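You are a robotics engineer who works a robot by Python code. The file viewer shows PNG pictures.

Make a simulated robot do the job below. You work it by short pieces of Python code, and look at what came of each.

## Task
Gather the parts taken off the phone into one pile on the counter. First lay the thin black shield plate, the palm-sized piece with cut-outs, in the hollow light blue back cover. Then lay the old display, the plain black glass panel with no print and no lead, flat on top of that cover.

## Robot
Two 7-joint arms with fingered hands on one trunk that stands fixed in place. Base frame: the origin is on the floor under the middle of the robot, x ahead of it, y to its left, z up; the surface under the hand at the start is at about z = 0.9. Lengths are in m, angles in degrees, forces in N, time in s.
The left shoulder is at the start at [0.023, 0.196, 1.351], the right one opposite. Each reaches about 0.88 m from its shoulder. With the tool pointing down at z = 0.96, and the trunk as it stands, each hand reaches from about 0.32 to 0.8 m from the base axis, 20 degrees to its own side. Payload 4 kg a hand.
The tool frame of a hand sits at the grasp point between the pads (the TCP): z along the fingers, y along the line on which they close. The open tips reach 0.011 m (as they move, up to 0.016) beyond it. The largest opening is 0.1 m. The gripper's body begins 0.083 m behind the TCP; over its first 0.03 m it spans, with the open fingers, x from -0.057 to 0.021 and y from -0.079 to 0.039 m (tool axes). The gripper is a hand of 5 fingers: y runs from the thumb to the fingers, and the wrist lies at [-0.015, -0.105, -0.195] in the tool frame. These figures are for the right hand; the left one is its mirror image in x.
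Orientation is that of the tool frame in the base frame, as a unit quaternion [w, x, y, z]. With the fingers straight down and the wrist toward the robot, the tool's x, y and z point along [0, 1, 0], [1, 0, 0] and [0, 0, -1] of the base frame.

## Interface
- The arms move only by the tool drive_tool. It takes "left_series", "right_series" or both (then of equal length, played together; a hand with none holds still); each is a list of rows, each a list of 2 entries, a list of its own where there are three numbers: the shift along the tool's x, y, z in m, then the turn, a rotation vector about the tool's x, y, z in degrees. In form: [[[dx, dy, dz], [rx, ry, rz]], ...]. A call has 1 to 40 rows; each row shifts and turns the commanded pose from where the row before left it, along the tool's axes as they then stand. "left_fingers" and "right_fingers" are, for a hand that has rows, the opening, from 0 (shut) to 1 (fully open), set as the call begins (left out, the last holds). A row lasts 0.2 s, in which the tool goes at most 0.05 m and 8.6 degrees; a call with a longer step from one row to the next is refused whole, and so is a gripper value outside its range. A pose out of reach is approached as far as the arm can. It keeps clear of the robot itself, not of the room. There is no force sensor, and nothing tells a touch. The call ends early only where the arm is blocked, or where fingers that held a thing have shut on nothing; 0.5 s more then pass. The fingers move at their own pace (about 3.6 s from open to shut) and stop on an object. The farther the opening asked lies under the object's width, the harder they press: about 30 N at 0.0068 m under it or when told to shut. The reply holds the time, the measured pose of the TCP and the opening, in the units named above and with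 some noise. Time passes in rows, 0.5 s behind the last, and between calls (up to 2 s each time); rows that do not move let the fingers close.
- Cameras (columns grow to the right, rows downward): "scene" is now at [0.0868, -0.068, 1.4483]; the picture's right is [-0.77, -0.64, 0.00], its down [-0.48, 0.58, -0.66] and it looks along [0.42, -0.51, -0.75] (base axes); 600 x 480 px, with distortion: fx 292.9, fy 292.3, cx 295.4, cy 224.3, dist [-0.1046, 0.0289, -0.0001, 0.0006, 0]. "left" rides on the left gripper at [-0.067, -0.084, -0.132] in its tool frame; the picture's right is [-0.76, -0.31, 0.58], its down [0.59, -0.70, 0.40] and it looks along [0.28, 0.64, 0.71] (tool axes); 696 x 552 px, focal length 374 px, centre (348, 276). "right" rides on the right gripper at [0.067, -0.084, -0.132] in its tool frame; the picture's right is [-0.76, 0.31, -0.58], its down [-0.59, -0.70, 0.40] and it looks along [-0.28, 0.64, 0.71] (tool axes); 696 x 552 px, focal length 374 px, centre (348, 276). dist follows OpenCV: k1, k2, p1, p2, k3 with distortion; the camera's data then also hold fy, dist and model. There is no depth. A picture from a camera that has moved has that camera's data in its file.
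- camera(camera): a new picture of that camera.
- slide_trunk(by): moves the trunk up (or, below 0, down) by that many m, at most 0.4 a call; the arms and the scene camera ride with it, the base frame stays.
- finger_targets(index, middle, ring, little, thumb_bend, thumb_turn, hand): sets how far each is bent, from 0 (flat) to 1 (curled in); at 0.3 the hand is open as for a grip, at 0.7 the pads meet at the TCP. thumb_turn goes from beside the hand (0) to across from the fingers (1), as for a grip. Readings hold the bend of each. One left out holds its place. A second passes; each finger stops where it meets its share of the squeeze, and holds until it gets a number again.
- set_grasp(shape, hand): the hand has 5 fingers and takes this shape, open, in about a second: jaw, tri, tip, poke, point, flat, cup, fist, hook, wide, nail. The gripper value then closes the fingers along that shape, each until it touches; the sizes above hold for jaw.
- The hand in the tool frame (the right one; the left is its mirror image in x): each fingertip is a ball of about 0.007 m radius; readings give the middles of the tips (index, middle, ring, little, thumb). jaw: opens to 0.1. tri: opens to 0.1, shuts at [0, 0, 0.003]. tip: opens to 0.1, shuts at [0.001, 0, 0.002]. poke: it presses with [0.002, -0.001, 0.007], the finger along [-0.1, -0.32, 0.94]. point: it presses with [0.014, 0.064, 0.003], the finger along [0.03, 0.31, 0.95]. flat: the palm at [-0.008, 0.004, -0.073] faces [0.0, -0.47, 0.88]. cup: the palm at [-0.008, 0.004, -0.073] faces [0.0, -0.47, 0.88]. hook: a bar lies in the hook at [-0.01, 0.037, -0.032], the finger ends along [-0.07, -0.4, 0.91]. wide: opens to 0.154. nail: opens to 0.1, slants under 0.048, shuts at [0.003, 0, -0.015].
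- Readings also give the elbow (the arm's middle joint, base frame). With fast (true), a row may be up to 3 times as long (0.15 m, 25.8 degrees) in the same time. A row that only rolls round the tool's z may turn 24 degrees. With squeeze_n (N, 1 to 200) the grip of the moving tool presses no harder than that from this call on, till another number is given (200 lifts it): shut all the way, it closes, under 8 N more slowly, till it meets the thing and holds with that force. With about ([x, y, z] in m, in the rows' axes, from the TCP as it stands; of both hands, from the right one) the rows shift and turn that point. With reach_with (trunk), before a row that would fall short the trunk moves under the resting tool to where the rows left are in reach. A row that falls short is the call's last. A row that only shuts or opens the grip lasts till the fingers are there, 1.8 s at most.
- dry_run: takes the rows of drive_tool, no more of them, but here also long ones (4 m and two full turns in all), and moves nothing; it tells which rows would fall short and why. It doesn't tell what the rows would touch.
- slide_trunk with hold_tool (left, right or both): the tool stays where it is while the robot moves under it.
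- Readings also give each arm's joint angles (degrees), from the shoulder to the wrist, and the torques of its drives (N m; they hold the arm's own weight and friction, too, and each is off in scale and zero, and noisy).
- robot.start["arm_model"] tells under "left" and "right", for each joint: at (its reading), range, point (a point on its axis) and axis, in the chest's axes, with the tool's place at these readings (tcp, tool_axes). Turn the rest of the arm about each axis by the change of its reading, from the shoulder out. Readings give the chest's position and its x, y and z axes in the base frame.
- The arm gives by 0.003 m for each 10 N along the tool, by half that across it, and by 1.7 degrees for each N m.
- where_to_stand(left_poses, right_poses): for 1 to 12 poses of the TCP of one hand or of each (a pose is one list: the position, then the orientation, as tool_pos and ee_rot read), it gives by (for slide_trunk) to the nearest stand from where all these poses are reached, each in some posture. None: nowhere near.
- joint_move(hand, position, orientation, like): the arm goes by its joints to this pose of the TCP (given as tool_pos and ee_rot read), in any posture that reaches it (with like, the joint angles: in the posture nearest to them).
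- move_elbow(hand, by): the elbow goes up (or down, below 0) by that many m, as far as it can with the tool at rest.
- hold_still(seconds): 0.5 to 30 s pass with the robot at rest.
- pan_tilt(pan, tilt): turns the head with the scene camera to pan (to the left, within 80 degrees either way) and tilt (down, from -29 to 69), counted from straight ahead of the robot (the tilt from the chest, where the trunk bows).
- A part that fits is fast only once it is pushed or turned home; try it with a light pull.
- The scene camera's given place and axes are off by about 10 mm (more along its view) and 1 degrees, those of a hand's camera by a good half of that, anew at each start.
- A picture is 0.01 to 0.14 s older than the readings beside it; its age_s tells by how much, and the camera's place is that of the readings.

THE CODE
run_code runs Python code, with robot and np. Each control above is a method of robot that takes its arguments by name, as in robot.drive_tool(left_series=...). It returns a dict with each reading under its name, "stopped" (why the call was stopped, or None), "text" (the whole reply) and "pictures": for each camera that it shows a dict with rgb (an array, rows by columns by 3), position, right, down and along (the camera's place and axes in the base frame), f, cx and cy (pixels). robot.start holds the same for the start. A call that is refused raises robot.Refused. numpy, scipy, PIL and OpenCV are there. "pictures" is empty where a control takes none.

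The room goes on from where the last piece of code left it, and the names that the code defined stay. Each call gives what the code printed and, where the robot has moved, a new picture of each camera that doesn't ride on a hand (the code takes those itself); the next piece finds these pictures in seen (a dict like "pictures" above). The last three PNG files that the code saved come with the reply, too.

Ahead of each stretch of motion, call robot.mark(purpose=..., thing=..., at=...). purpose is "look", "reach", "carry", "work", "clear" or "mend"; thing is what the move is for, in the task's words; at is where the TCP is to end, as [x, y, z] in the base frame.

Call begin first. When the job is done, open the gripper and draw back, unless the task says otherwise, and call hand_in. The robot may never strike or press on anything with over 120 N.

Request:
begin()

```text
The code runs in /workdir/runs/start0.
time_s: 0.0
left_tool_pos: [0.517, -0.0685, 1.2538]
left_ee_rot: [0.0, 0.707, 0.707, 0.0]
left_finger_gap: 0.0998
left_shape: jaw
left_bend: [0.3, 0.3, 0.3, 0.3, 0.3, 0.98]
left_fingertips: [[-0.0061, 0.0545, 0.0005], [0.011, 0.057, 0.0037], [0.0277, 0.0577, -0.0001], [0.0431, 0.0525, -0.0207], [0.0003, -0.0579, 0.003]]
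left_joint angles: [73.9, 5.3, -53.8, 100.0, 35.2, -115.2, 63.1]
left_joint torques: [19.2, -0.94, 7.29, 2.37, -0.68, 0.57, 0.01]
left_elbow: [0.3554, 0.2046, 1.2706]
right_tool_pos: [0.292, -0.4292, 1.1707]
right_ee_rot: [0.0, 0.708, 0.707, 0.001]
right_finger_gap: 0.0998
right_shape: jaw
right_bend: [0.3, 0.3, 0.3, 0.3, 0.3, 0.98]
right_fingertips: [[0.0058, 0.0552, -0.0002], [-0.0111, 0.0572, 0.004], [-0.0279, 0.0573, 0.0004], [-0.0431, 0.0531, -0.0205], [0.0001, -0.0583, 0.0027]]
right_joint angles: [13.3, 143.5, -52.4, 137.2, 70.1, -0.2, 49.2]
right_joint torques: [2.42, 16.67, 3.31, -2.33, 0.02, 0.49, 0.0]
right_elbow: [-0.0158, -0.4192, 1.6111]
trunk travel left (down, up): [-0.548, 0.199]
chest position: [0.0049, -0.0, 1.3505]
chest axes: [[0.9999, -0.0001, -0.0114], [0.0001, 1.0, 0.0001], [0.0114, -0.0001, 0.9999]]
head pan, tilt: [-50.3, 48.7]
at 0 s; pictures: scene
```

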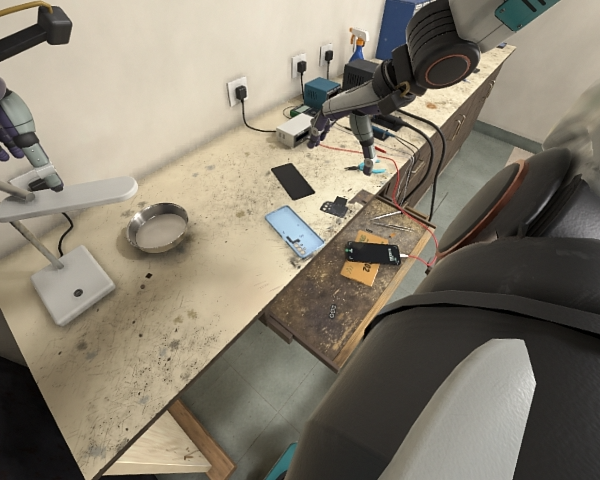

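```python
import numpy as np, cv2, json
from PIL import Image
print(robot.start.keys())
print(robot.start['text'])
print(json.dumps(robot.start['arm_model'],default=lambda a: a.tolist()))
S0=robot.start['pictures']['scene']
print({k:v for k,v in S0.items() if k!='rgb'})
im=Image.fromarray(S0['rgb'])
im.crop((220,120,440,310)).resize((1320,1140),Image.BICUBIC).save('s0.png')
r=robot.camera(camera='right'); R0=r['pictures']['right']; Image.fromarray(R0['rgb']).save('r0.png')
print({k:v for k,v in R0.items() if k!='rgb'})
r=robot.camera(camera='left'); L0=r['pictures']['left']; Image.fromarray(L0['rgb']).save('l0.png')
print({k:v for k,v in L0.items() if k!='rgb'})
```

```text
dict_keys(['stopped', 'text', 'time_s', 'left_tool_pos', 'left_ee_rot', 'left_finger_gap', 'left_shape', 'left_bend', 'left_fingertips', 'left_joint angles', 'left_joint torques', 'left_elbow', 'right_tool_pos', 'right_ee_rot', 'right_finger_gap', 'right_shape', 'right_bend', 'right_fingertips', 'right_joint angles', 'right_joint torques', 'right_elbow', 'trunk travel left (down, up)', 'chest position', 'chest axes', 'head pan, tilt', 'pictures', 'arm_model'])
time_s: 0.0
left_tool_pos: [0.517, -0.0685, 1.2538]
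left_ee_rot: [0.0, 0.707, 0.707, 0.0]
left_finger_gap: 0.0998
left_shape: jaw
left_bend: [0.3, 0.3, 0.3, 0.3, 0.3, 0.98]
left_fingertips: [[-0.0061, 0.0545, 0.0005], [0.011, 0.057, 0.0037], [0.0277, 0.0577, -0.0001], [0.0431, 0.0525, -0.0207], [0.0003, -0.0579, 0.003]]
left_joint angles: [73.9, 5.3, -53.8, 100.0, 35.2, -115.2, 63.1]
left_joint torques: [19.2, -0.94, 7.29, 2.37, -0.68, 0.57, 0.01]
left_elbow: [0.3554, 0.2046, 1.2706]
right_tool_pos: [0.292, -0.4292, 1.1707]
right_ee_rot: [0.0, 0.708, 0.707, 0.001]
right_finger_gap: 0.0998
right_shape: jaw
right_bend: [0.3, 0.3, 0.3, 0.3, 0.3, 0.98]
right_fingertips: [[0.0058, 0.0552, -0.0002], [-0.0111, 0.0572, 0.004], [-0.0279, 0.0573, 0.0004], [-0.0431, 0.0531, -0.0205], [0.0001, -0.0583, 0.0027]]
right_joint angles: [13.3, 143.5, -52.4, 137.2, 70.1, -0.2, 49.2]
right_joint torques: [2.42, 16.67, 3.31, -2.33, 0.02, 0.49, 0.0]
right_elbow: [-0.0158, -0.4192, 1.6111]
trunk travel left (down, up): [-0.548, 0.199]
chest position: [0.0049, -0.0, 1.3505]
chest axes: [[0.9999, -0.0001, -0.0114], [0.0001, 1.0, 0.0001], [0.0114, -0.0001, 0.9999]]
head pan, tilt: [-50.3, 48.7]
{"left": {"at": [73.9, 5.29, -53.79, 100.05, 35.16, -115.17, 63.09], "range": [[-66.0, 170.0], [-23.0, 147.0], [-147.0, 147.0], [2.0, 144.0], [-164.0, 164.0], [-115.0, 115.0], [-172.0, 172.0]], "point": [[0.0195, 0.1254, 0.0003], [0.0195, 0.1964, 0.0003], [0.118, 0.2059, -0.0281], [0.3551, 0.2036, -0.0777], [0.3915, 0.1202, -0.0236], [0.4054, -0.0536, 0.1028], [0.439, -0.0536, 0.0593]], "axis": [[0.0, -1.0, 0.0001], [0.2769, 0.0001, 0.9609], [-0.9568, -0.0921, 0.2758], [-0.1711, -0.5883, -0.7903], [-0.0645, 0.8071, -0.5869], [-0.7061, -0.4525, -0.5447], [-0.6108, 0.0, 0.7918]], "slides": [false, false, false, false, false, false, false], "tcp": [0.5128, -0.0686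, -0.0909], "tool_axes": [[0.0001, 1.0, 0.0], [0.9999, -0.0001, 0.0113], [0.0113, 0.0, -0.9999]]}, "right": {"at": [13.33, 143.47, -52.44, 137.22, 70.1, -0.22, 49.22], "range": [[-66.0, 170.0], [-23.0, 147.0], [-147.0, 147.0], [2.0, 144.0], [-164.0, 164.0], [-115.0, 115.0], [-172.0, 172.0]], "point": [[0.0195, -0.125, 0.0003], [0.0195, -0.196, 0.0003], [0.0004, -0.2573, 0.0808], [-0.0228, -0.4196, 0.259], [0.0512, -0.4457, 0.1879], [0.1833, -0.4448, 0.0177], [0.2169, -0.4448, -0.0258]], "axis": [[0.0, -1.0, 0.0001], [-0.973, 0.0, -0.2308], [-0.1855, -0.5951, 0.782], [0.6876, 0.4899, 0.5359], [0.613, 0.0041, -0.7901], [0.6001, -0.6529, 0.4622], [0.6109, 0.0011, -0.7917]], "slides": [false, false, false, false, false, false, false], "tcp": [0.2907, -0.4296, -0.176], "tool_axes": [[-0.0009, 1.0, 0.0007], [0.9999, 0.0009, 0.0115], [0.0115, 0.0007, -0.9999]]}}
{'position': array([ 0.0868, -0.068 ,  1.4483]), 'right': array([-7.690e-01, -6.393e-01,  2.000e-04]), 'down': array([-0.4806,  0.5779, -0.6596]), 'along': array([ 0.4216, -0.5073, -0.7516]), 'f': 292.9, 'cx': 295.4, 'cy': 224.3, 'fy': 292.3, 'dist': array([-1.046e-01,  2.890e-02, -1.000e-04,  6.000e-04,  0.000e+00]), 'model': 'radial', 'age_s': 0.036}
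{'position': array([ 0.2079, -0.3632,  1.3028]), 'right': array([ 0.3077, -0.7579,  0.5753]), 'down': array([-0.7034, -0.5883, -0.3987]), 'along': array([ 0.6407, -0.282 , -0.7141]), 'f': 374.4, 'cx': 348.0, 'cy': 276.0, 'age_s': 0.032}
{'position': array([ 0.4312, -0.1367,  1.384 ]), 'right': array([-0.3072, -0.7562, -0.5779]), 'down': array([-0.7039,  0.5892, -0.3966]), 'along': array([ 0.6404,  0.2848, -0.7133]), 'f': 374.4, 'cx': 348.0, 'cy': 276.0, 'age_s': 0.044}
at 0 s; pictures: s0.png, r0.png, l0.png
```

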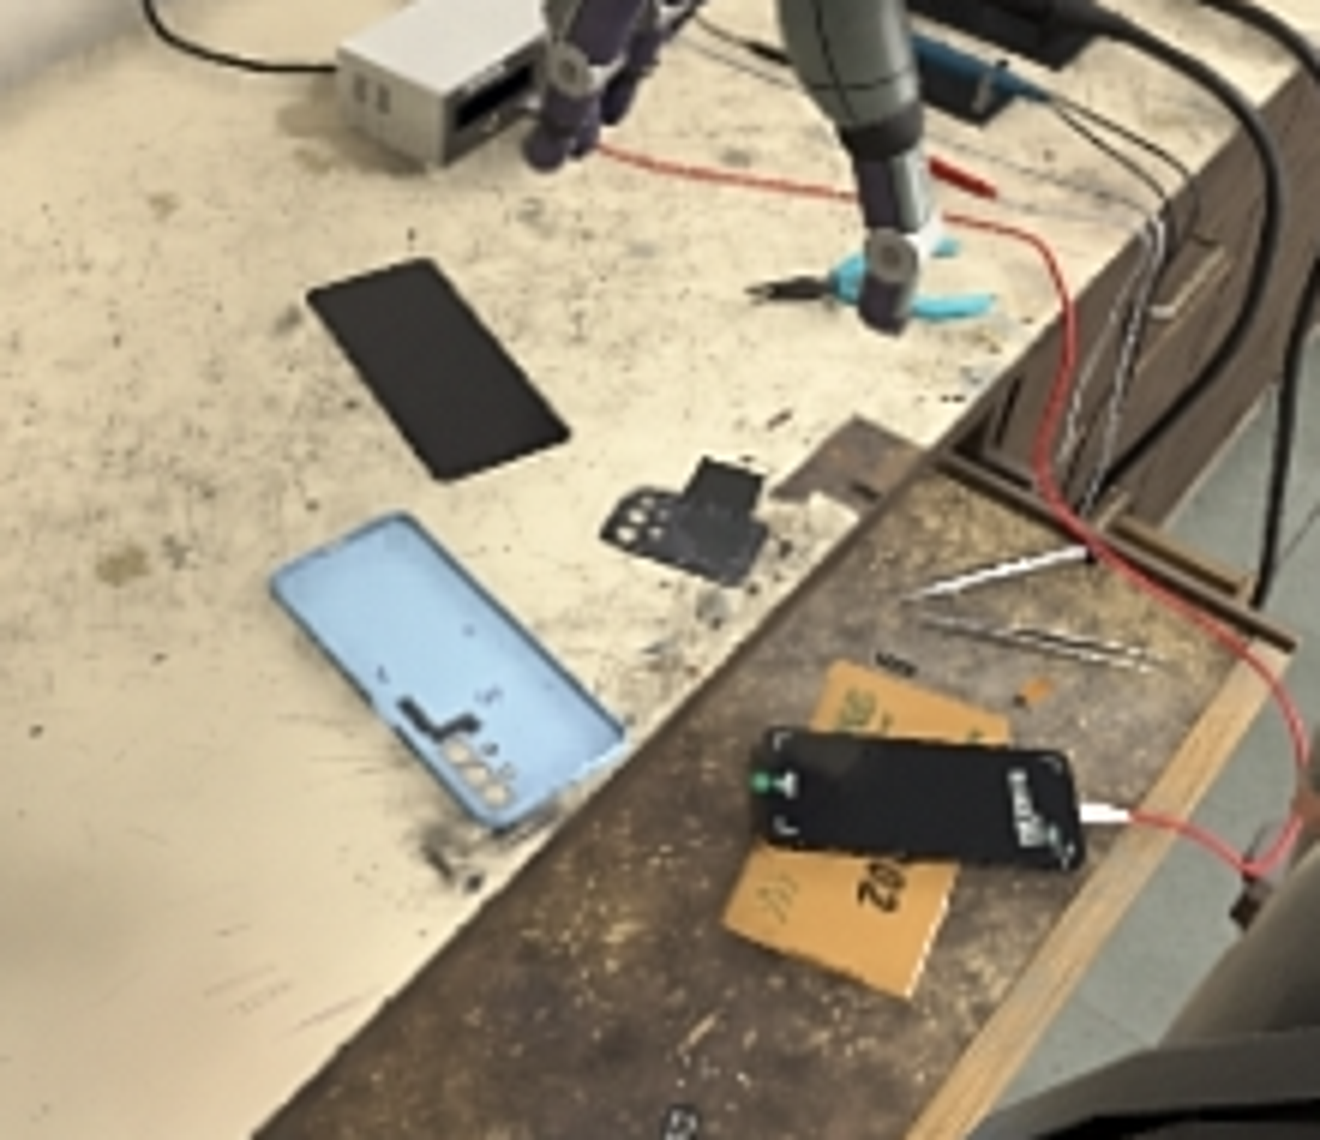

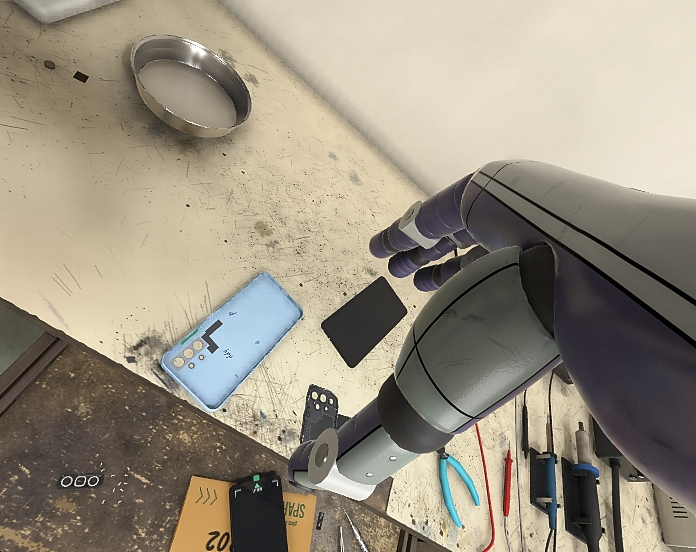

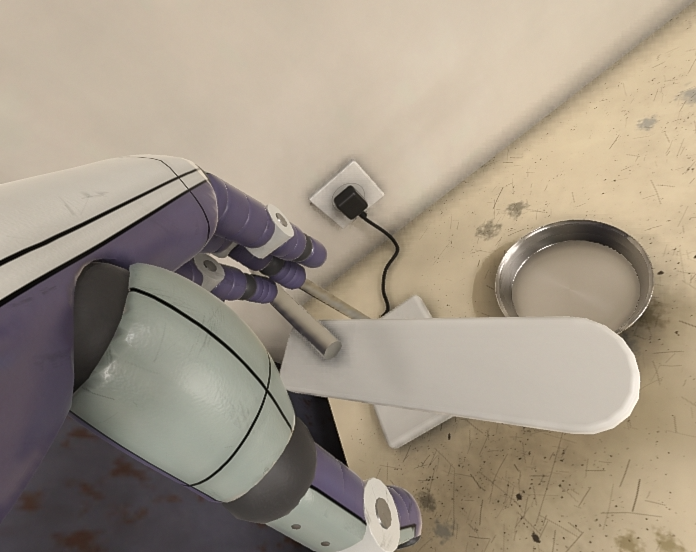

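```python
from scipy.spatial.transform import Rotation as Rot
def cam_R(c): 
    M=np.array([c['right'],c['down'],c['along']],float).T
    U,_,Vt=np.linalg.svd(M); return U@Vt
def cam_K(c): return np.array([[c['f'],0,c['cx']],[0,c.get('fy',c['f']),c['cy']],[0,0,1]],float)
def cam_d(c): return np.array(c.get('dist',np.zeros(5)),float)
def ray(c,uv):
    p=cv2.undistortPoints(np.array(uv,float).reshape(-1,1,2),cam_K(c),cam_d(c)).reshape(-1,2)
    d=np.c_[p,np.ones(len(p))]@cam_R(c).T
    return d/np.linalg.norm(d,axis=1,keepdims=True)
def back(c,uv,z):
    d=ray(c,uv); o=np.array(c['position']); return o+d*((z-o[2])/d[:,2:3])
def proj(c,P):
    P=(np.array(P,float).reshape(-1,3)-c['position'])@cam_R(c)
    x=P[:,0]/P[:,2]; y=P[:,1]/P[:,2]; k1,k2,p1,p2,k3=cam_d(c); r2=x*x+y*y
    g=1+k1*r2+k2*r2**2+k3*r2**3
    xd=x*g+2*p1*x*y+p2*(r2+2*x*x); yd=y*g+p1*(r2+2*y*y)+2*p2*x*y
    K=cam_K(c); return np.c_[K[0,0]*xd+K[0,2],K[1,1]*yd+K[1,2]]
def tri(obs):
    A=np.zeros((3,3)); b=np.zeros(3)
    for c,uv in obs:
        d=ray(c,uv)[0]; M=np.eye(3)-np.outer(d,d); A+=M; b+=M@np.array(c['position'])
    p=np.linalg.solve(A,b)
    return p,[np.round(proj(c,p)[0]-uv,1) for c,uv in obs]
def ortho(c,x0,x1,y0,y1,z,res=0.0003,grid=0.02):
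    # picture: up = +x, right = -y
    xs=np.arange(x1,x0,-res); ys=np.arange(y1,y0,-res)
    Y,X=np.meshgrid(ys,xs); uv=proj(c,np.c_[X.ravel(),Y.ravel(),np.full(X.size,z)]).astype(np.float32)
    o=cv2.remap(np.ascontiguousarray(c['rgb']),uv[:,0].reshape(X.shape),uv[:,1].reshape(X.shape),cv2.INTER_CUBIC)
    if grid:
        g=o.copy()
        for x in np.arange(np.ceil(x0/grid)*grid,x1,grid):
            v=int(round((x1-x)/res)); cv2.line(g,(0,v),(o.shape[1],v),(255,0,0),1); cv2.putText(o,'%.2f'%x,(2,v-2),0,0.45,(255,0,0),1); cv2.putText(g,'%.2f'%x,(2,v-2),0,0.45,(255,0,0),1)
        for y in np.arange(np.ceil(y0/grid)*grid,y1,grid):
            u=int(round((y1-y)/res)); cv2.line(g,(u,0),(u,o.shape[0]),(255,0,0),1); cv2.putText(o,'%.2f'%y,(u+2,12),0,0.45,(255,0,0),1); cv2.putText(g,'%.2f'%y,(u+2,12),0,0.45,(255,0,0),1)
        o=cv2.addWeighted(o,0.7,g,0.3,0)
    return o
def sv(a,n): Image.fromarray(a).save(n)
def crop(c,u0,v0,u1,v1,s,n,pts=None):
    a=cv2.resize(np.ascontiguousarray(c['rgb'][v0:v1,u0:u1]),None,fx=s,fy=s,interpolation=cv2.INTER_CUBIC)
    for u in range((u0//10+1)*10,u1,10):
        x=int((u-u0+.5)*s); cv2.line(a,(x,0),(x,8),(255,0,0),1)
        if u%20==0: cv2.putText(a,str(u),(x-12,20),0,0.4,(255,0,0),1)
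    for v in range((v0//10+1)*10,v1,10):
        y=int((v-v0+.5)*s); cv2.line(a,(0,y),(8,y),(255,0,0),1)
        if v%20==0: cv2.putText(a,str(v),(10,y+4),0,0.4,(255,0,0),1)
    if pts is not None:
        for u,v in pts: cv2.drawMarker(a,(int((u-u0+.5)*s),int((v-v0+.5)*s)),(0,255,0),cv2.MARKER_CROSS,12,1)
    sv(a,n)
sv(ortho(S0,0.2,0.52,-0.66,-0.28,0.9,0.00035),'a.png')
sv(ortho(R0,0.2,0.52,-0.66,-0.28,0.9,0.00035),'b.png')
crop(R0,150,255,420,460,5,'c.png')
```

```text
at 0 s; pictures: a.png, b.png, c.png
```

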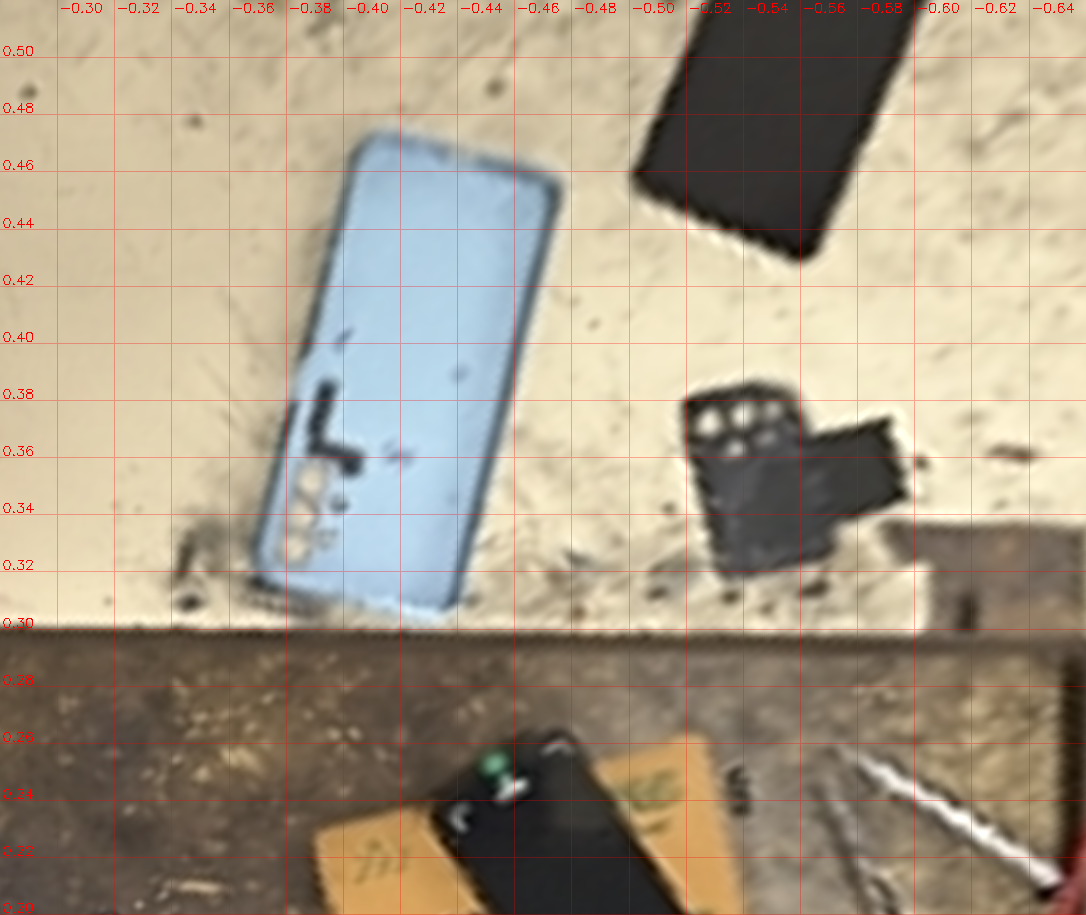

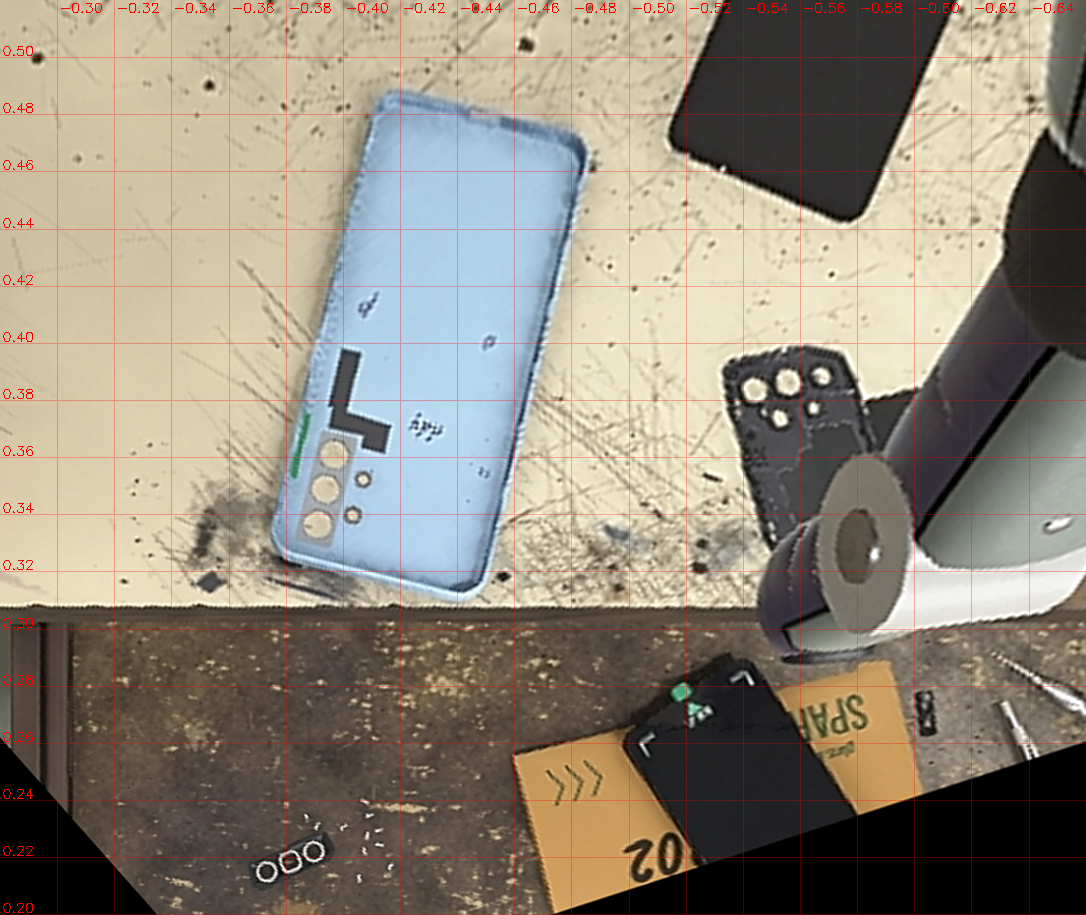

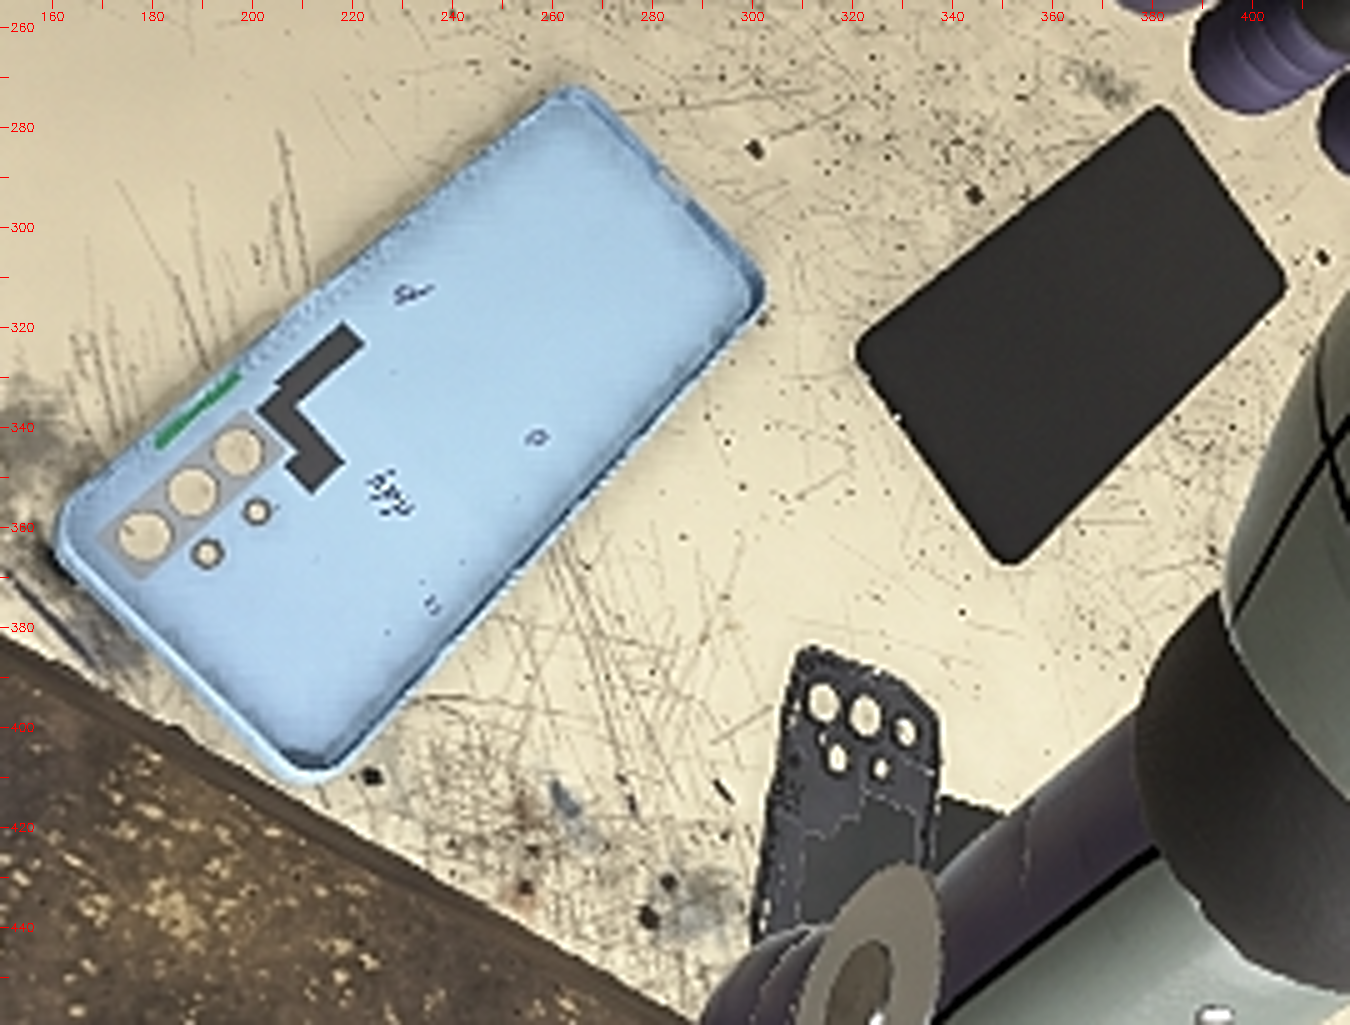

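```python
def Rq(q): return Rot.from_quat([q[1],q[2],q[3],q[0]])
def qR(R): q=R.as_quat(); return [q[3],q[0],q[1],q[2]]
RD=Rot.from_matrix(np.array([[0,1,0],[1,0,0],[0,0,-1]],float).T)
def Ryaw(psi): return Rot.from_euler('z',psi,degrees=True)*RD
def rows_from(p0,R0_,poses):
    rows=[]; p=np.array(p0,float); R=R0_
    for pn,Rn in poses:
        rows.append([R.inv().apply(np.array(pn)-p).tolist(),(R.inv()*Rn).as_rotvec(degrees=True).tolist()]); p=np.array(pn,float); R=Rn
    return rows
def line(p0,Ra,p1,Rb,n,ease=True):
    out=[]; rv=(Ra.inv()*Rb).as_rotvec()
    for i in range(1,n+1):
        t=i/n
        if ease: t=0.5*t+0.5*(t*t*(3-2*t))
        out.append((np.array(p0)+(np.array(p1)-np.array(p0))*t,Ra*Rot.from_rotvec(rv*t)))
    return out
CMD=[np.array(robot.start['right_tool_pos']),Rq(robot.start['right_ee_rot'])]
way=[((0.38,-0.55,1.0),Ryaw(-76)),((0.38,-0.55,0.905),Ryaw(-76)),((0.38,-0.55,0.96),Ryaw(-76)),((0.40,-0.41,0.96),Ryaw(-13)),((0.40,-0.41,0.91),Ryaw(-13)),((0.40,-0.41,0.97),Ryaw(-13)),((0.52,-0.59,0.97),Ryaw(-112)),((0.52,-0.59,0.905),Ryaw(-112)),((0.52,-0.59,0.96),Ryaw(-112)),((0.395,-0.425,0.96),Ryaw(-103)),((0.395,-0.425,0.91),Ryaw(-103))]
r=robot.dry_run(right_series=rows_from(*CMD,way)); print(r['text'])
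def snap(cam='right',n=4):
    rs=[robot.camera(camera=cam) for i in range(n)]
    ps=[r['pictures'][cam] for r in rs]
    c=dict(ps[-1]); c['rgb']=np.clip(np.mean([p['rgb'].astype(float) for p in ps],0)+.5,0,255).astype(np.uint8)
    for k in ['position','right','down','along']: c[k]=np.mean([p[k] for p in ps],0)
    c['pos_sd']=np.std([p['position'] for p in ps],0)
    c['reads']=[{k:v for k,v in r.items() if k!='pictures'} for r in rs]
    return c
R0=snap('right',6); S0=snap('scene',6)
print(R0['reads'][0]); print(R0['pos_sd'],R0['position'])
sv(ortho(R0,0.28,0.66,-0.76,-0.34,0.9,0.0004),'b.png')
sv(ortho(S0,0.28,0.66,-0.76,-0.34,0.9,0.0004),'a.png')
crop(R0,270,180,500,510,4,'c.png',proj(R0,CMD[0]+CMD[1].apply(np.array(robot.start['right_fingertips']))))
```

```text
every row is in reach
right fingertips at the last pose, as now bent (base frame): [[0.389, -0.48, 0.911], [0.372, -0.479, 0.907], [0.355, -0.475, 0.911], [0.341, -0.468, 0.932], [0.408, -0.369, 0.908]]
{'stopped': None, 'text': 'taken', 'taken': ''}
[0.00000000e+00 0.00000000e+00 2.22044605e-16] [ 0.2079 -0.3632  1.3028]
at 0 s; pictures: scene, b.png, a.png, c.png
```

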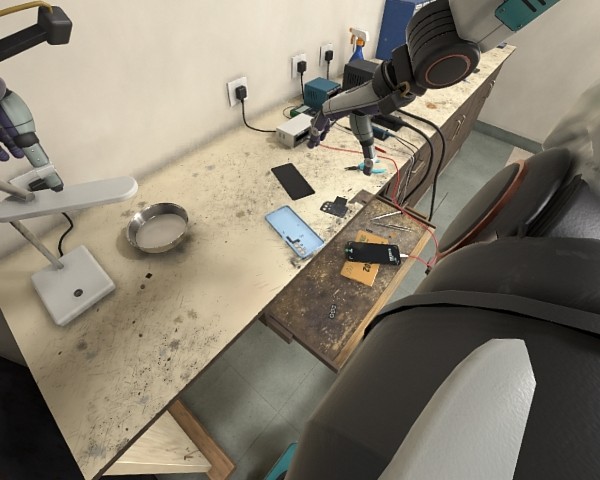

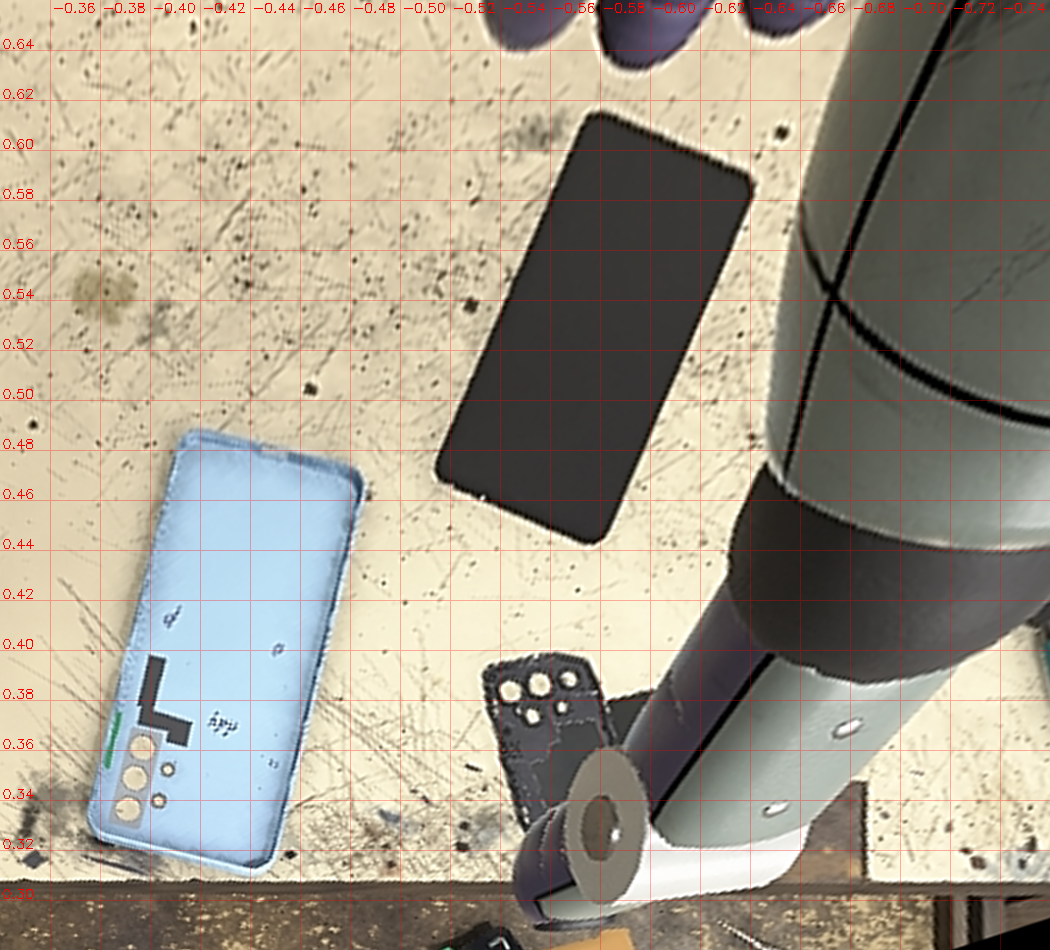

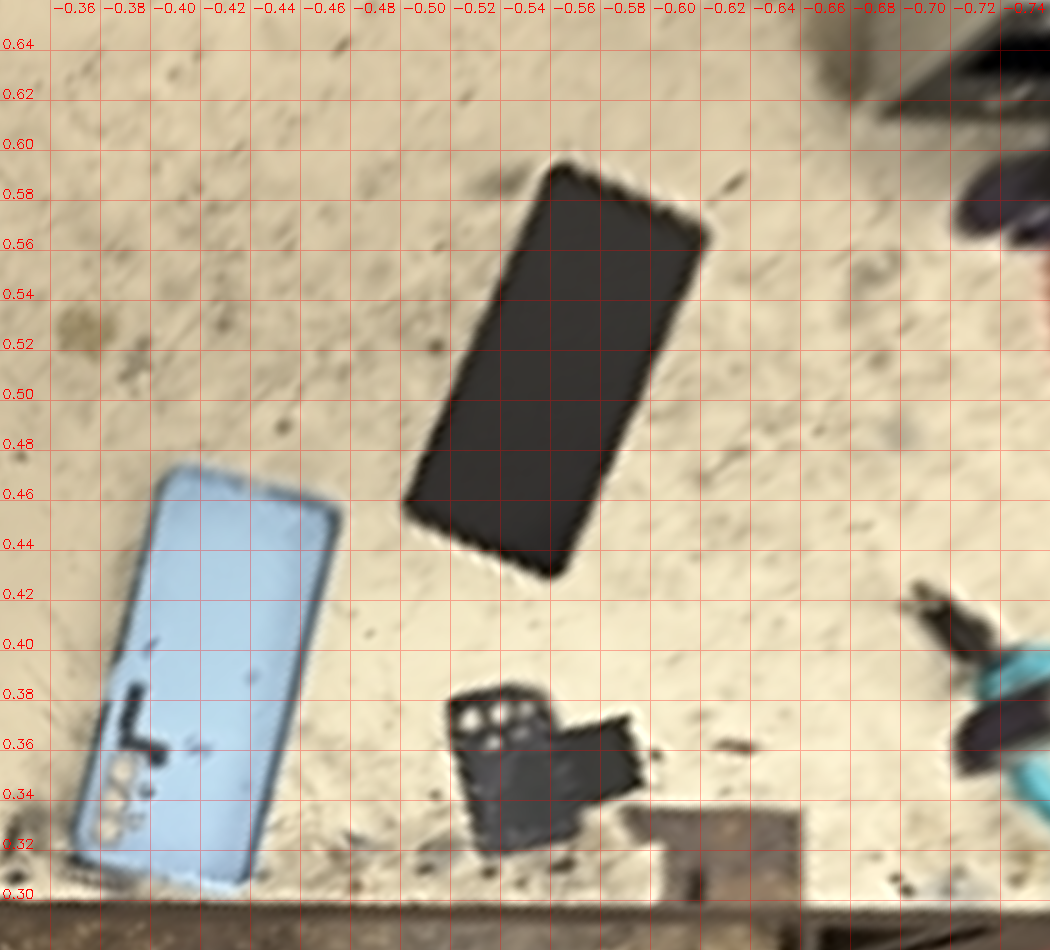

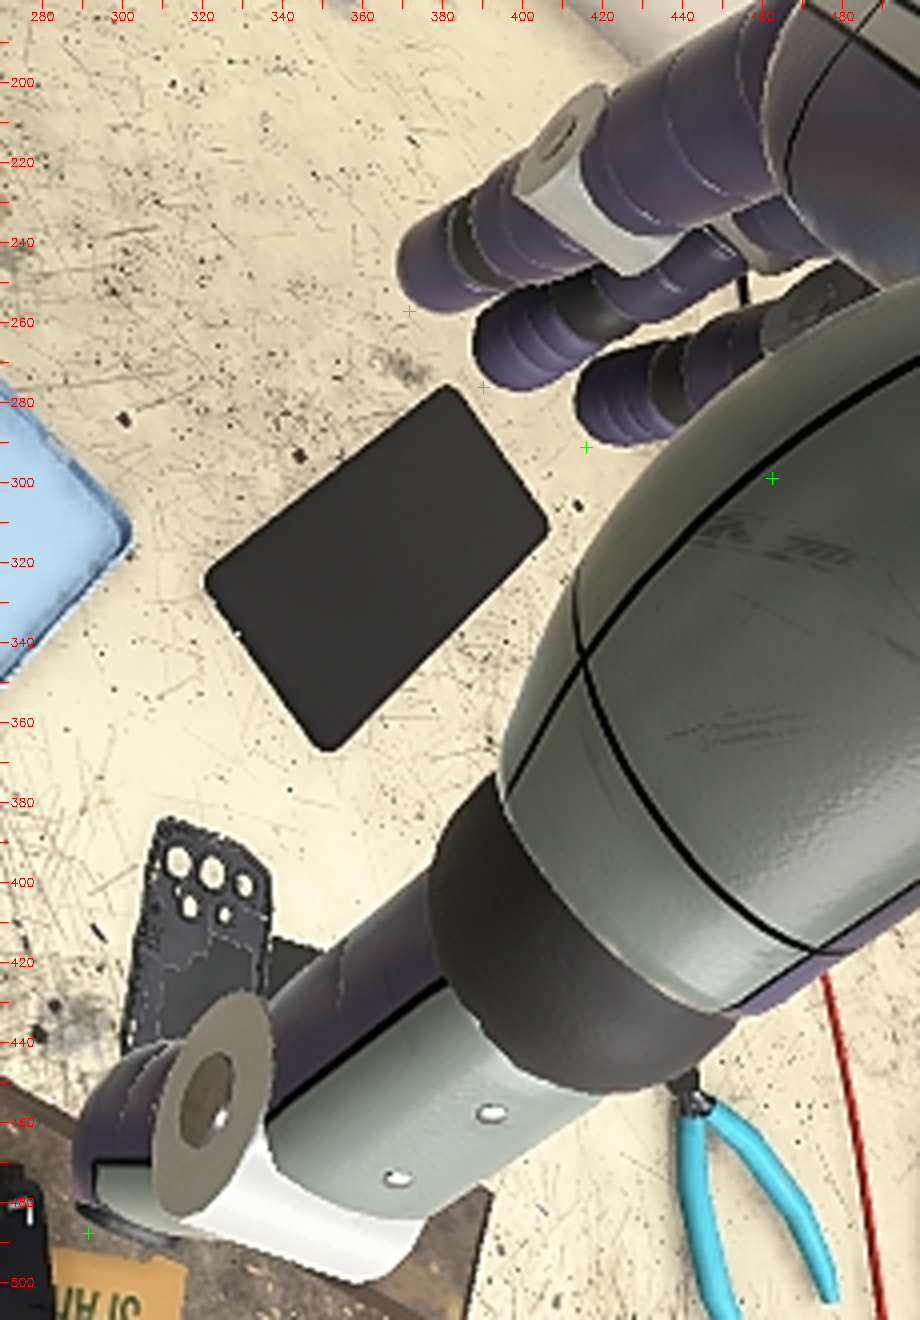

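```python
LOG=[]
def show(r):
    print('t',r.get('time_s'),'stopped',r['stopped'])
    R=Rq(r['right_ee_rot']); 
    print(' pos',r['right_tool_pos'],'cmd',np.round(CMD[0],4),'rot err',np.round((CMD[1].inv()*R).as_rotvec(degrees=True),2))
    for k in ['right_finger_gap','right_bend','right_fingertips','right_joint angles','right_joint torques','right_elbow','chest position']: print(' ',k,r.get(k))
def go(poses,fingers=None,**kw):
    rows=rows_from(CMD[0],CMD[1],poses)
    if fingers is not None: kw['right_fingers']=fingers
    r=robot.drive_tool(right_series=rows,**kw)
    CMD[0]=np.array(poses[-1][0],float); CMD[1]=poses[-1][1]
    LOG.append(r); show(r); return r
robot.mark(purpose='reach',thing='shield plate',at=[0.378,-0.55,0.9])
r=robot.set_grasp(shape='nail',hand='right'); print(r['text'])
R0n=snap('right',3); R0n['r']=r
r=go(line(CMD[0],CMD[1],(0.375,-0.548,1.0),Ryaw(-76),12),fingers=0.56)
print(r['text'], r['pictures'].keys())
R1=snap('right',4); R1['r']=r; S1=snap('scene',3)
sv(R1['rgb'],'r1.png')
sv(ortho(R1,0.28,0.66,-0.76,-0.34,0.9,0.0004),'b.png')
```

```text
time_s: 0.9
left_tool_pos: [0.517, -0.0685, 1.2539]
left_ee_rot: [0.0, 0.707, 0.707, 0.0]
left_finger_gap: 0.0998
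left_shape: jaw
left_bend: [0.3, 0.3, 0.3, 0.3, 0.3, 0.98]
left_fingertips: [[-0.0061, 0.0545, 0.0005], [0.011, 0.057, 0.0037], [0.0277, 0.0577, -0.0001], [0.0431, 0.0525, -0.0207], [0.0003, -0.0579, 0.003]]
left_joint angles: [73.9, 5.3, -53.8, 100.0, 35.2, -115.2, 63.1]
left_joint torques: [18.88, -1.48, 6.59, 2.41, -0.65, 0.55, -0.02]
left_elbow: [0.3554, 0.2046, 1.2706]
right_tool_pos: [0.2919, -0.4293, 1.1708]
right_ee_rot: [0.0, 0.708, 0.707, 0.001]
right_finger_gap: 0.0997
right_shape: nail
right_bend: [0.3, 0.89, 0.9, 0.92, 0.29, 0.98]
right_fingertips: [[0.0007, 0.0552, 0.0006], [-0.0082, -0.0107, -0.0305], [-0.0239, -0.0145, -0.0347], [-0.0353, -0.0147, -0.0422], [0.0001, -0.0583, 0.0027]]
right_joint angles: [13.4, 143.5, -52.5, 137.2, 70.1, -0.2, 49.2]
right_joint torques: [2.51, 16.51, 3.3, -2.21, 0.03, 0.39, 0.01]
right_elbow: [-0.0158, -0.4192, 1.6111]
trunk travel left (down, up): [-0.548, 0.199]
chest position: [0.0049, -0.0, 1.3505]
chest axes: [[0.9999, -0.0001, -0.0114], [0.0001, 1.0, 0.0001], [0.0114, -0.0001, 0.9999]]
head pan, tilt: [-50.3, 48.7]
t 3.8 stopped None
 pos [0.3774, -0.5488, 0.9996] cmd [ 0.375 -0.548  1.   ] rot err [ 0.11  0.01 -0.02]
  right_finger_gap 0.0564
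  right_bend [0.53, 0.91, 0.94, 0.96, 0.37, 1.0]
  right_fingertips [[-0.0002, 0.0349, -0.0081], [-0.0086, -0.012, -0.0319], [-0.024, -0.0175, -0.0403], [-0.0329, -0.0149, -0.0487], [0.0, -0.0358, -0.009]]
  right_joint angles [34.3, 87.5, -59.1, 109.4, 41.5, -77.1, 111.5]
  right_joint torques [5.56, 18.31, 6.78, 0.31, -0.83, -0.15, -0.02]
  right_elbow [0.0579, -0.5379, 1.3258]
  chest position [0.0049, -0.0, 1.3505]
time_s: 3.8
left_tool_pos: [0.5168, -0.0686, 1.2541]
left_ee_rot: [0.0, 0.707, 0.707, 0.0]
left_finger_gap: 0.0998
left_shape: jaw
left_bend: [0.3, 0.3, 0.3, 0.3, 0.3, 0.98]
left_fingertips: [[-0.0061, 0.0545, 0.0005], [0.011, 0.057, 0.0037], [0.0277, 0.0577, -0.0001], [0.0431, 0.0525, -0.0207], [0.0003, -0.0579, 0.003]]
left_joint angles: [73.9, 5.3, -53.8, 100.1, 35.2, -115.2, 63.1]
left_joint torques: [19.09, -1.04, 6.57, 2.67, -0.61, 0.48, 0.03]
left_elbow: [0.3554, 0.2046, 1.2706]
right_tool_pos: [0.3774, -0.5488, 0.9996]
right_ee_rot: [-0.001, 0.992, 0.122, 0.0]
right_finger_gap: 0.0564
right_shape: nail
right_bend: [0.53, 0.91, 0.94, 0.96, 0.37, 1.0]
right_fingertips: [[-0.0002, 0.0349, -0.0081], [-0.0086, -0.012, -0.0319], [-0.024, -0.0175, -0.0403], [-0.0329, -0.0149, -0.0487], [0.0, -0.0358, -0.009]]
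right_joint angles: [34.3, 87.5, -59.1, 109.4, 41.5, -77.1, 111.5]
right_joint torques: [5.56, 18.31, 6.78, 0.31, -0.83, -0.15, -0.02]
right_elbow: [0.0579, -0.5379, 1.3258]
right joints allow a turn about the tool's z of: [90.0, -60.0]
trunk travel left (down, up): [-0.548, 0.199]
chest position: [0.0049, -0.0, 1.3505]
chest axes: [[0.9999, -0.0001, -0.0114], [0.0001, 1.0, 0.0001], [0.0114, -0.0001, 0.9999]]
head pan, tilt: [-50.3, 48.7] dict_keys([])
at 4 s; pictures: scene, r1.png, b.png
```

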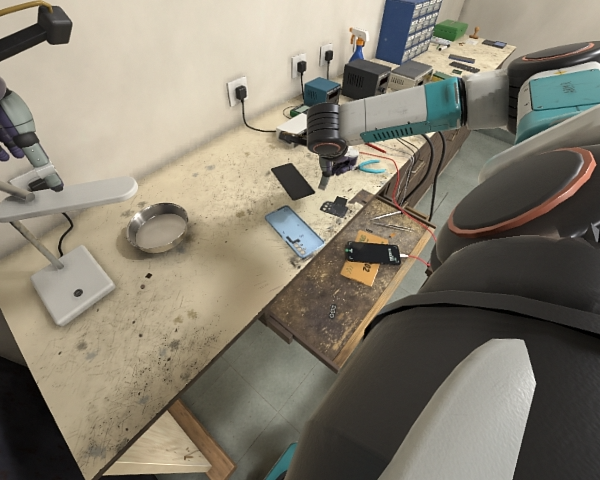

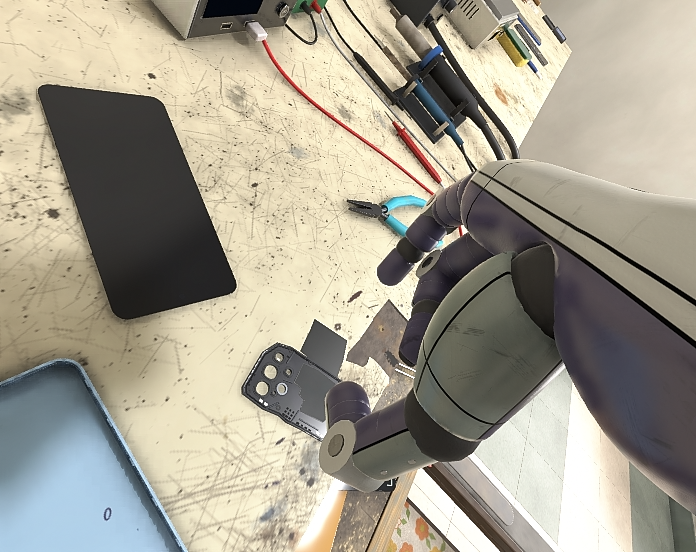

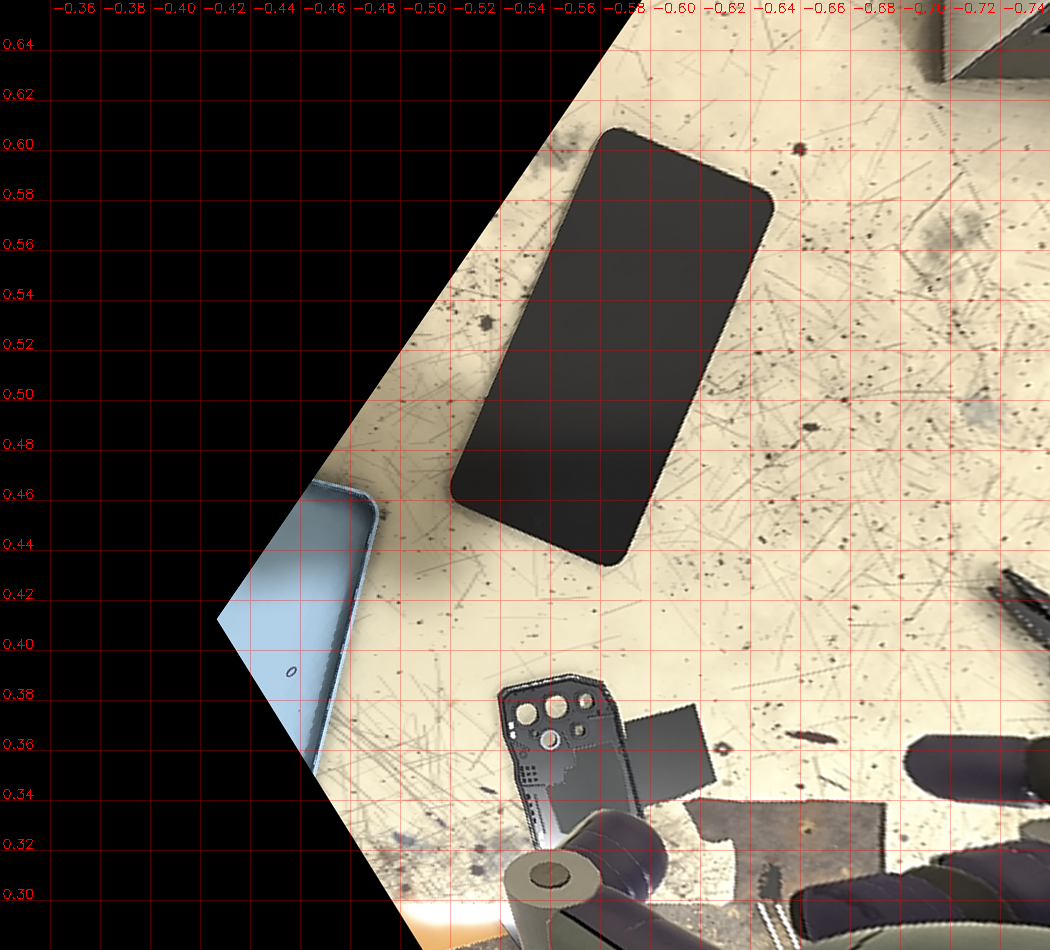

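```python
from scipy.optimize import least_squares
# nominal mount from the start
Rt0=Rq(R0n['r']['right_ee_rot']); pt0=np.array(R0n['r']['right_tool_pos'])
MP=Rt0.inv().apply(R0n['position']-pt0); MR=Rt0.inv()*Rot.from_matrix(cam_R(R0n))
print(MP,MR.as_matrix().T)
def tool_of(c):
    Rt=Rot.from_matrix(cam_R(c))*MR.inv(); return c['position']-Rt.apply(MP),Rt
p,Rt=tool_of(R1); print(p,(CMD[1].inv()*Rt).as_rotvec(degrees=True))
CAL=np.zeros(6); ZT=0.9
def fix(c,cal=None):
    cal=CAL if cal is None else cal
    p,Rt=tool_of(c); d=dict(c)
    d['position']=p+Rt.apply(MP+cal[:3]); M=(Rt*Rot.from_rotvec(cal[3:6])*MR).as_matrix()
    d['right'],d['down'],d['along']=M.T; return d
def match(ca,cb,box,z,res=0.0006,half=20,srch=30,step=18,thr=0.6,blur=(1.0,1.0)):
    x0,x1,y0,y1=box
    A=ortho(ca,*box,z,res,0); B=ortho(cb,*box,z,res,0)
    def prep(A,s):
        g=cv2.cvtColor(A,cv2.COLOR_RGB2GRAY).astype(np.float32)
        m=cv2.medianBlur(A,11).astype(int); ok=(m[...,0]>115)&(m[...,0]>m[...,2]+8)
        return cv2.GaussianBlur(g,(0,0),s)/(cv2.GaussianBlur(g,(0,0),6)+1),ok
    a,oa=prep(A,blur[0]); b,ob=prep(B,blur[1]); out=[]
    for v in range(half+srch,a.shape[0]-half-srch,step):
        for u in range(half+srch,a.shape[1]-half-srch,step):
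            if not oa[v-half-3:v+half+4,u-half-3:u+half+4].all(): continue
            m=cv2.matchTemplate(b[v-half-srch:v+half+srch+1,u-half-srch:u+half+srch+1],a[v-half:v+half+1,u-half:u+half+1],cv2.TM_CCOEFF_NORMED)
            _,mx,_,(i,j)=cv2.minMaxLoc(m)
            if mx<thr or min(i,j)<1 or max(i,j)>2*srch-1: continue
            u2=u+i-srch; v2=v+j-srch
            if not ob[v2-half:v2+half+1,u2-half:u2+half+1].all(): continue
            du=0.5*(m[j,i-1]-m[j,i+1])/(m[j,i-1]-2*mx+m[j,i+1]); dv=0.5*(m[j-1,i]-m[j+1,i])/(m[j-1,i]-2*mx+m[j+1,i])
            out.append(np.r_[proj(ca,[x1-v*res,y1-u*res,z])[0],proj(cb,[x1-(v2+dv)*res,y1-(u2+du)*res,z])[0],mx])
    return np.array(out)
M01=match(R0n,R1,(0.28,0.75,-0.9,-0.40),0.9,blur=(0.8,1.5))
print(len(M01))
PAIRS=[(R0n,R1,M01)]
def calib(zsd=0.003,extra=None):
    cams=[]
    for a,b,M in PAIRS:
        for c in (a,b):
            if not any(c is d for d in cams): cams.append(c)
    idx=lambda c:[i for i,d in enumerate(cams) if d is c][0]
    def mk(x):
        o=[]
        for i,c in enumerate(cams): o.append(fix(c,x[:6]+x[7+6*i:13+6*i]))
        return o
    def f(x,raw=False):
        cs=mk(x); r=[]
        for a,b,M in PAIRS:
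            r.append((proj(cs[idx(a)],back(cs[idx(b)],M[:,2:4],x[6]))-M[:,:2]).ravel()/0.4)
        if raw: return r
        r=[np.sign(q)*np.sqrt(2*np.log1p(q*q/2)) for q in r]
        r+= [x[:3]/0.006,x[3:6]/0.01,[(x[6]-0.9)/zsd],x[7:]/np.tile([2e-4]*3+[7e-4]*3,len(cams))]
        if extra: r.append(extra(x))
        return np.concatenate(r)
    x0=np.zeros(7+6*len(cams)); x0[:6]=CAL; x0[6]=ZT
    s=least_squares(f,x0,x_scale=1e-3)
    sd=np.sqrt(np.diag(np.linalg.inv(s.jac.T@s.jac)))
    print('cal mm',np.round(s.x[:3]*1e3,2),'deg',np.round(np.degrees(s.x[3:6]),2),'z',round(s.x[6],4),'sd',np.round(sd[:7]*1e3,2),'res',[round(np.median(np.abs(q))*0.4,2) for q in f(s.x,True)])
    return s.x
x=calib(); x=calib(0.02); x=calib(0.0005)
crop(R1,230,240,450,500,5,'c.png',proj(fix(R1,x[:6]),p+Rt.apply(np.array(R1['r']['right_fingertips']))))
sv(R0n['rgb'],'r0.png')
```

```text
[ 0.06616807 -0.08390674 -0.13212519] [[-0.75661247  0.30939587 -0.57603105]
 [-0.58978188 -0.70328061  0.39693035]
 [-0.28230285  0.64005513  0.71458696]]
[ 0.37630977 -0.54737841  1.00038603] [-0.08330114 -0.07702192  0.09446455]
99
cal mm [ 0.63 -7.05  3.66] deg [-0.12  0.06  0.2 ] z 0.9009 sd [0.99 1.76 2.79 0.86 1.14 9.54 2.69] res [np.float64(0.07)]
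cal mm [ 0.56 -7.02  0.37] deg [-0.12  0.06  0.2 ] z 0.9043 sd [0.99 1.76 5.75 0.86 1.14 9.54 5.82] res [np.float64(0.07)]
cal mm [ 0.64 -7.05  4.53] deg [-0.12  0.06  0.2 ] z 0.9 sd [0.98 1.76 1.07 0.86 1.14 9.54 0.5 ] res [np.float64(0.07)]
at 4 s; pictures: c.png, r0.png
```

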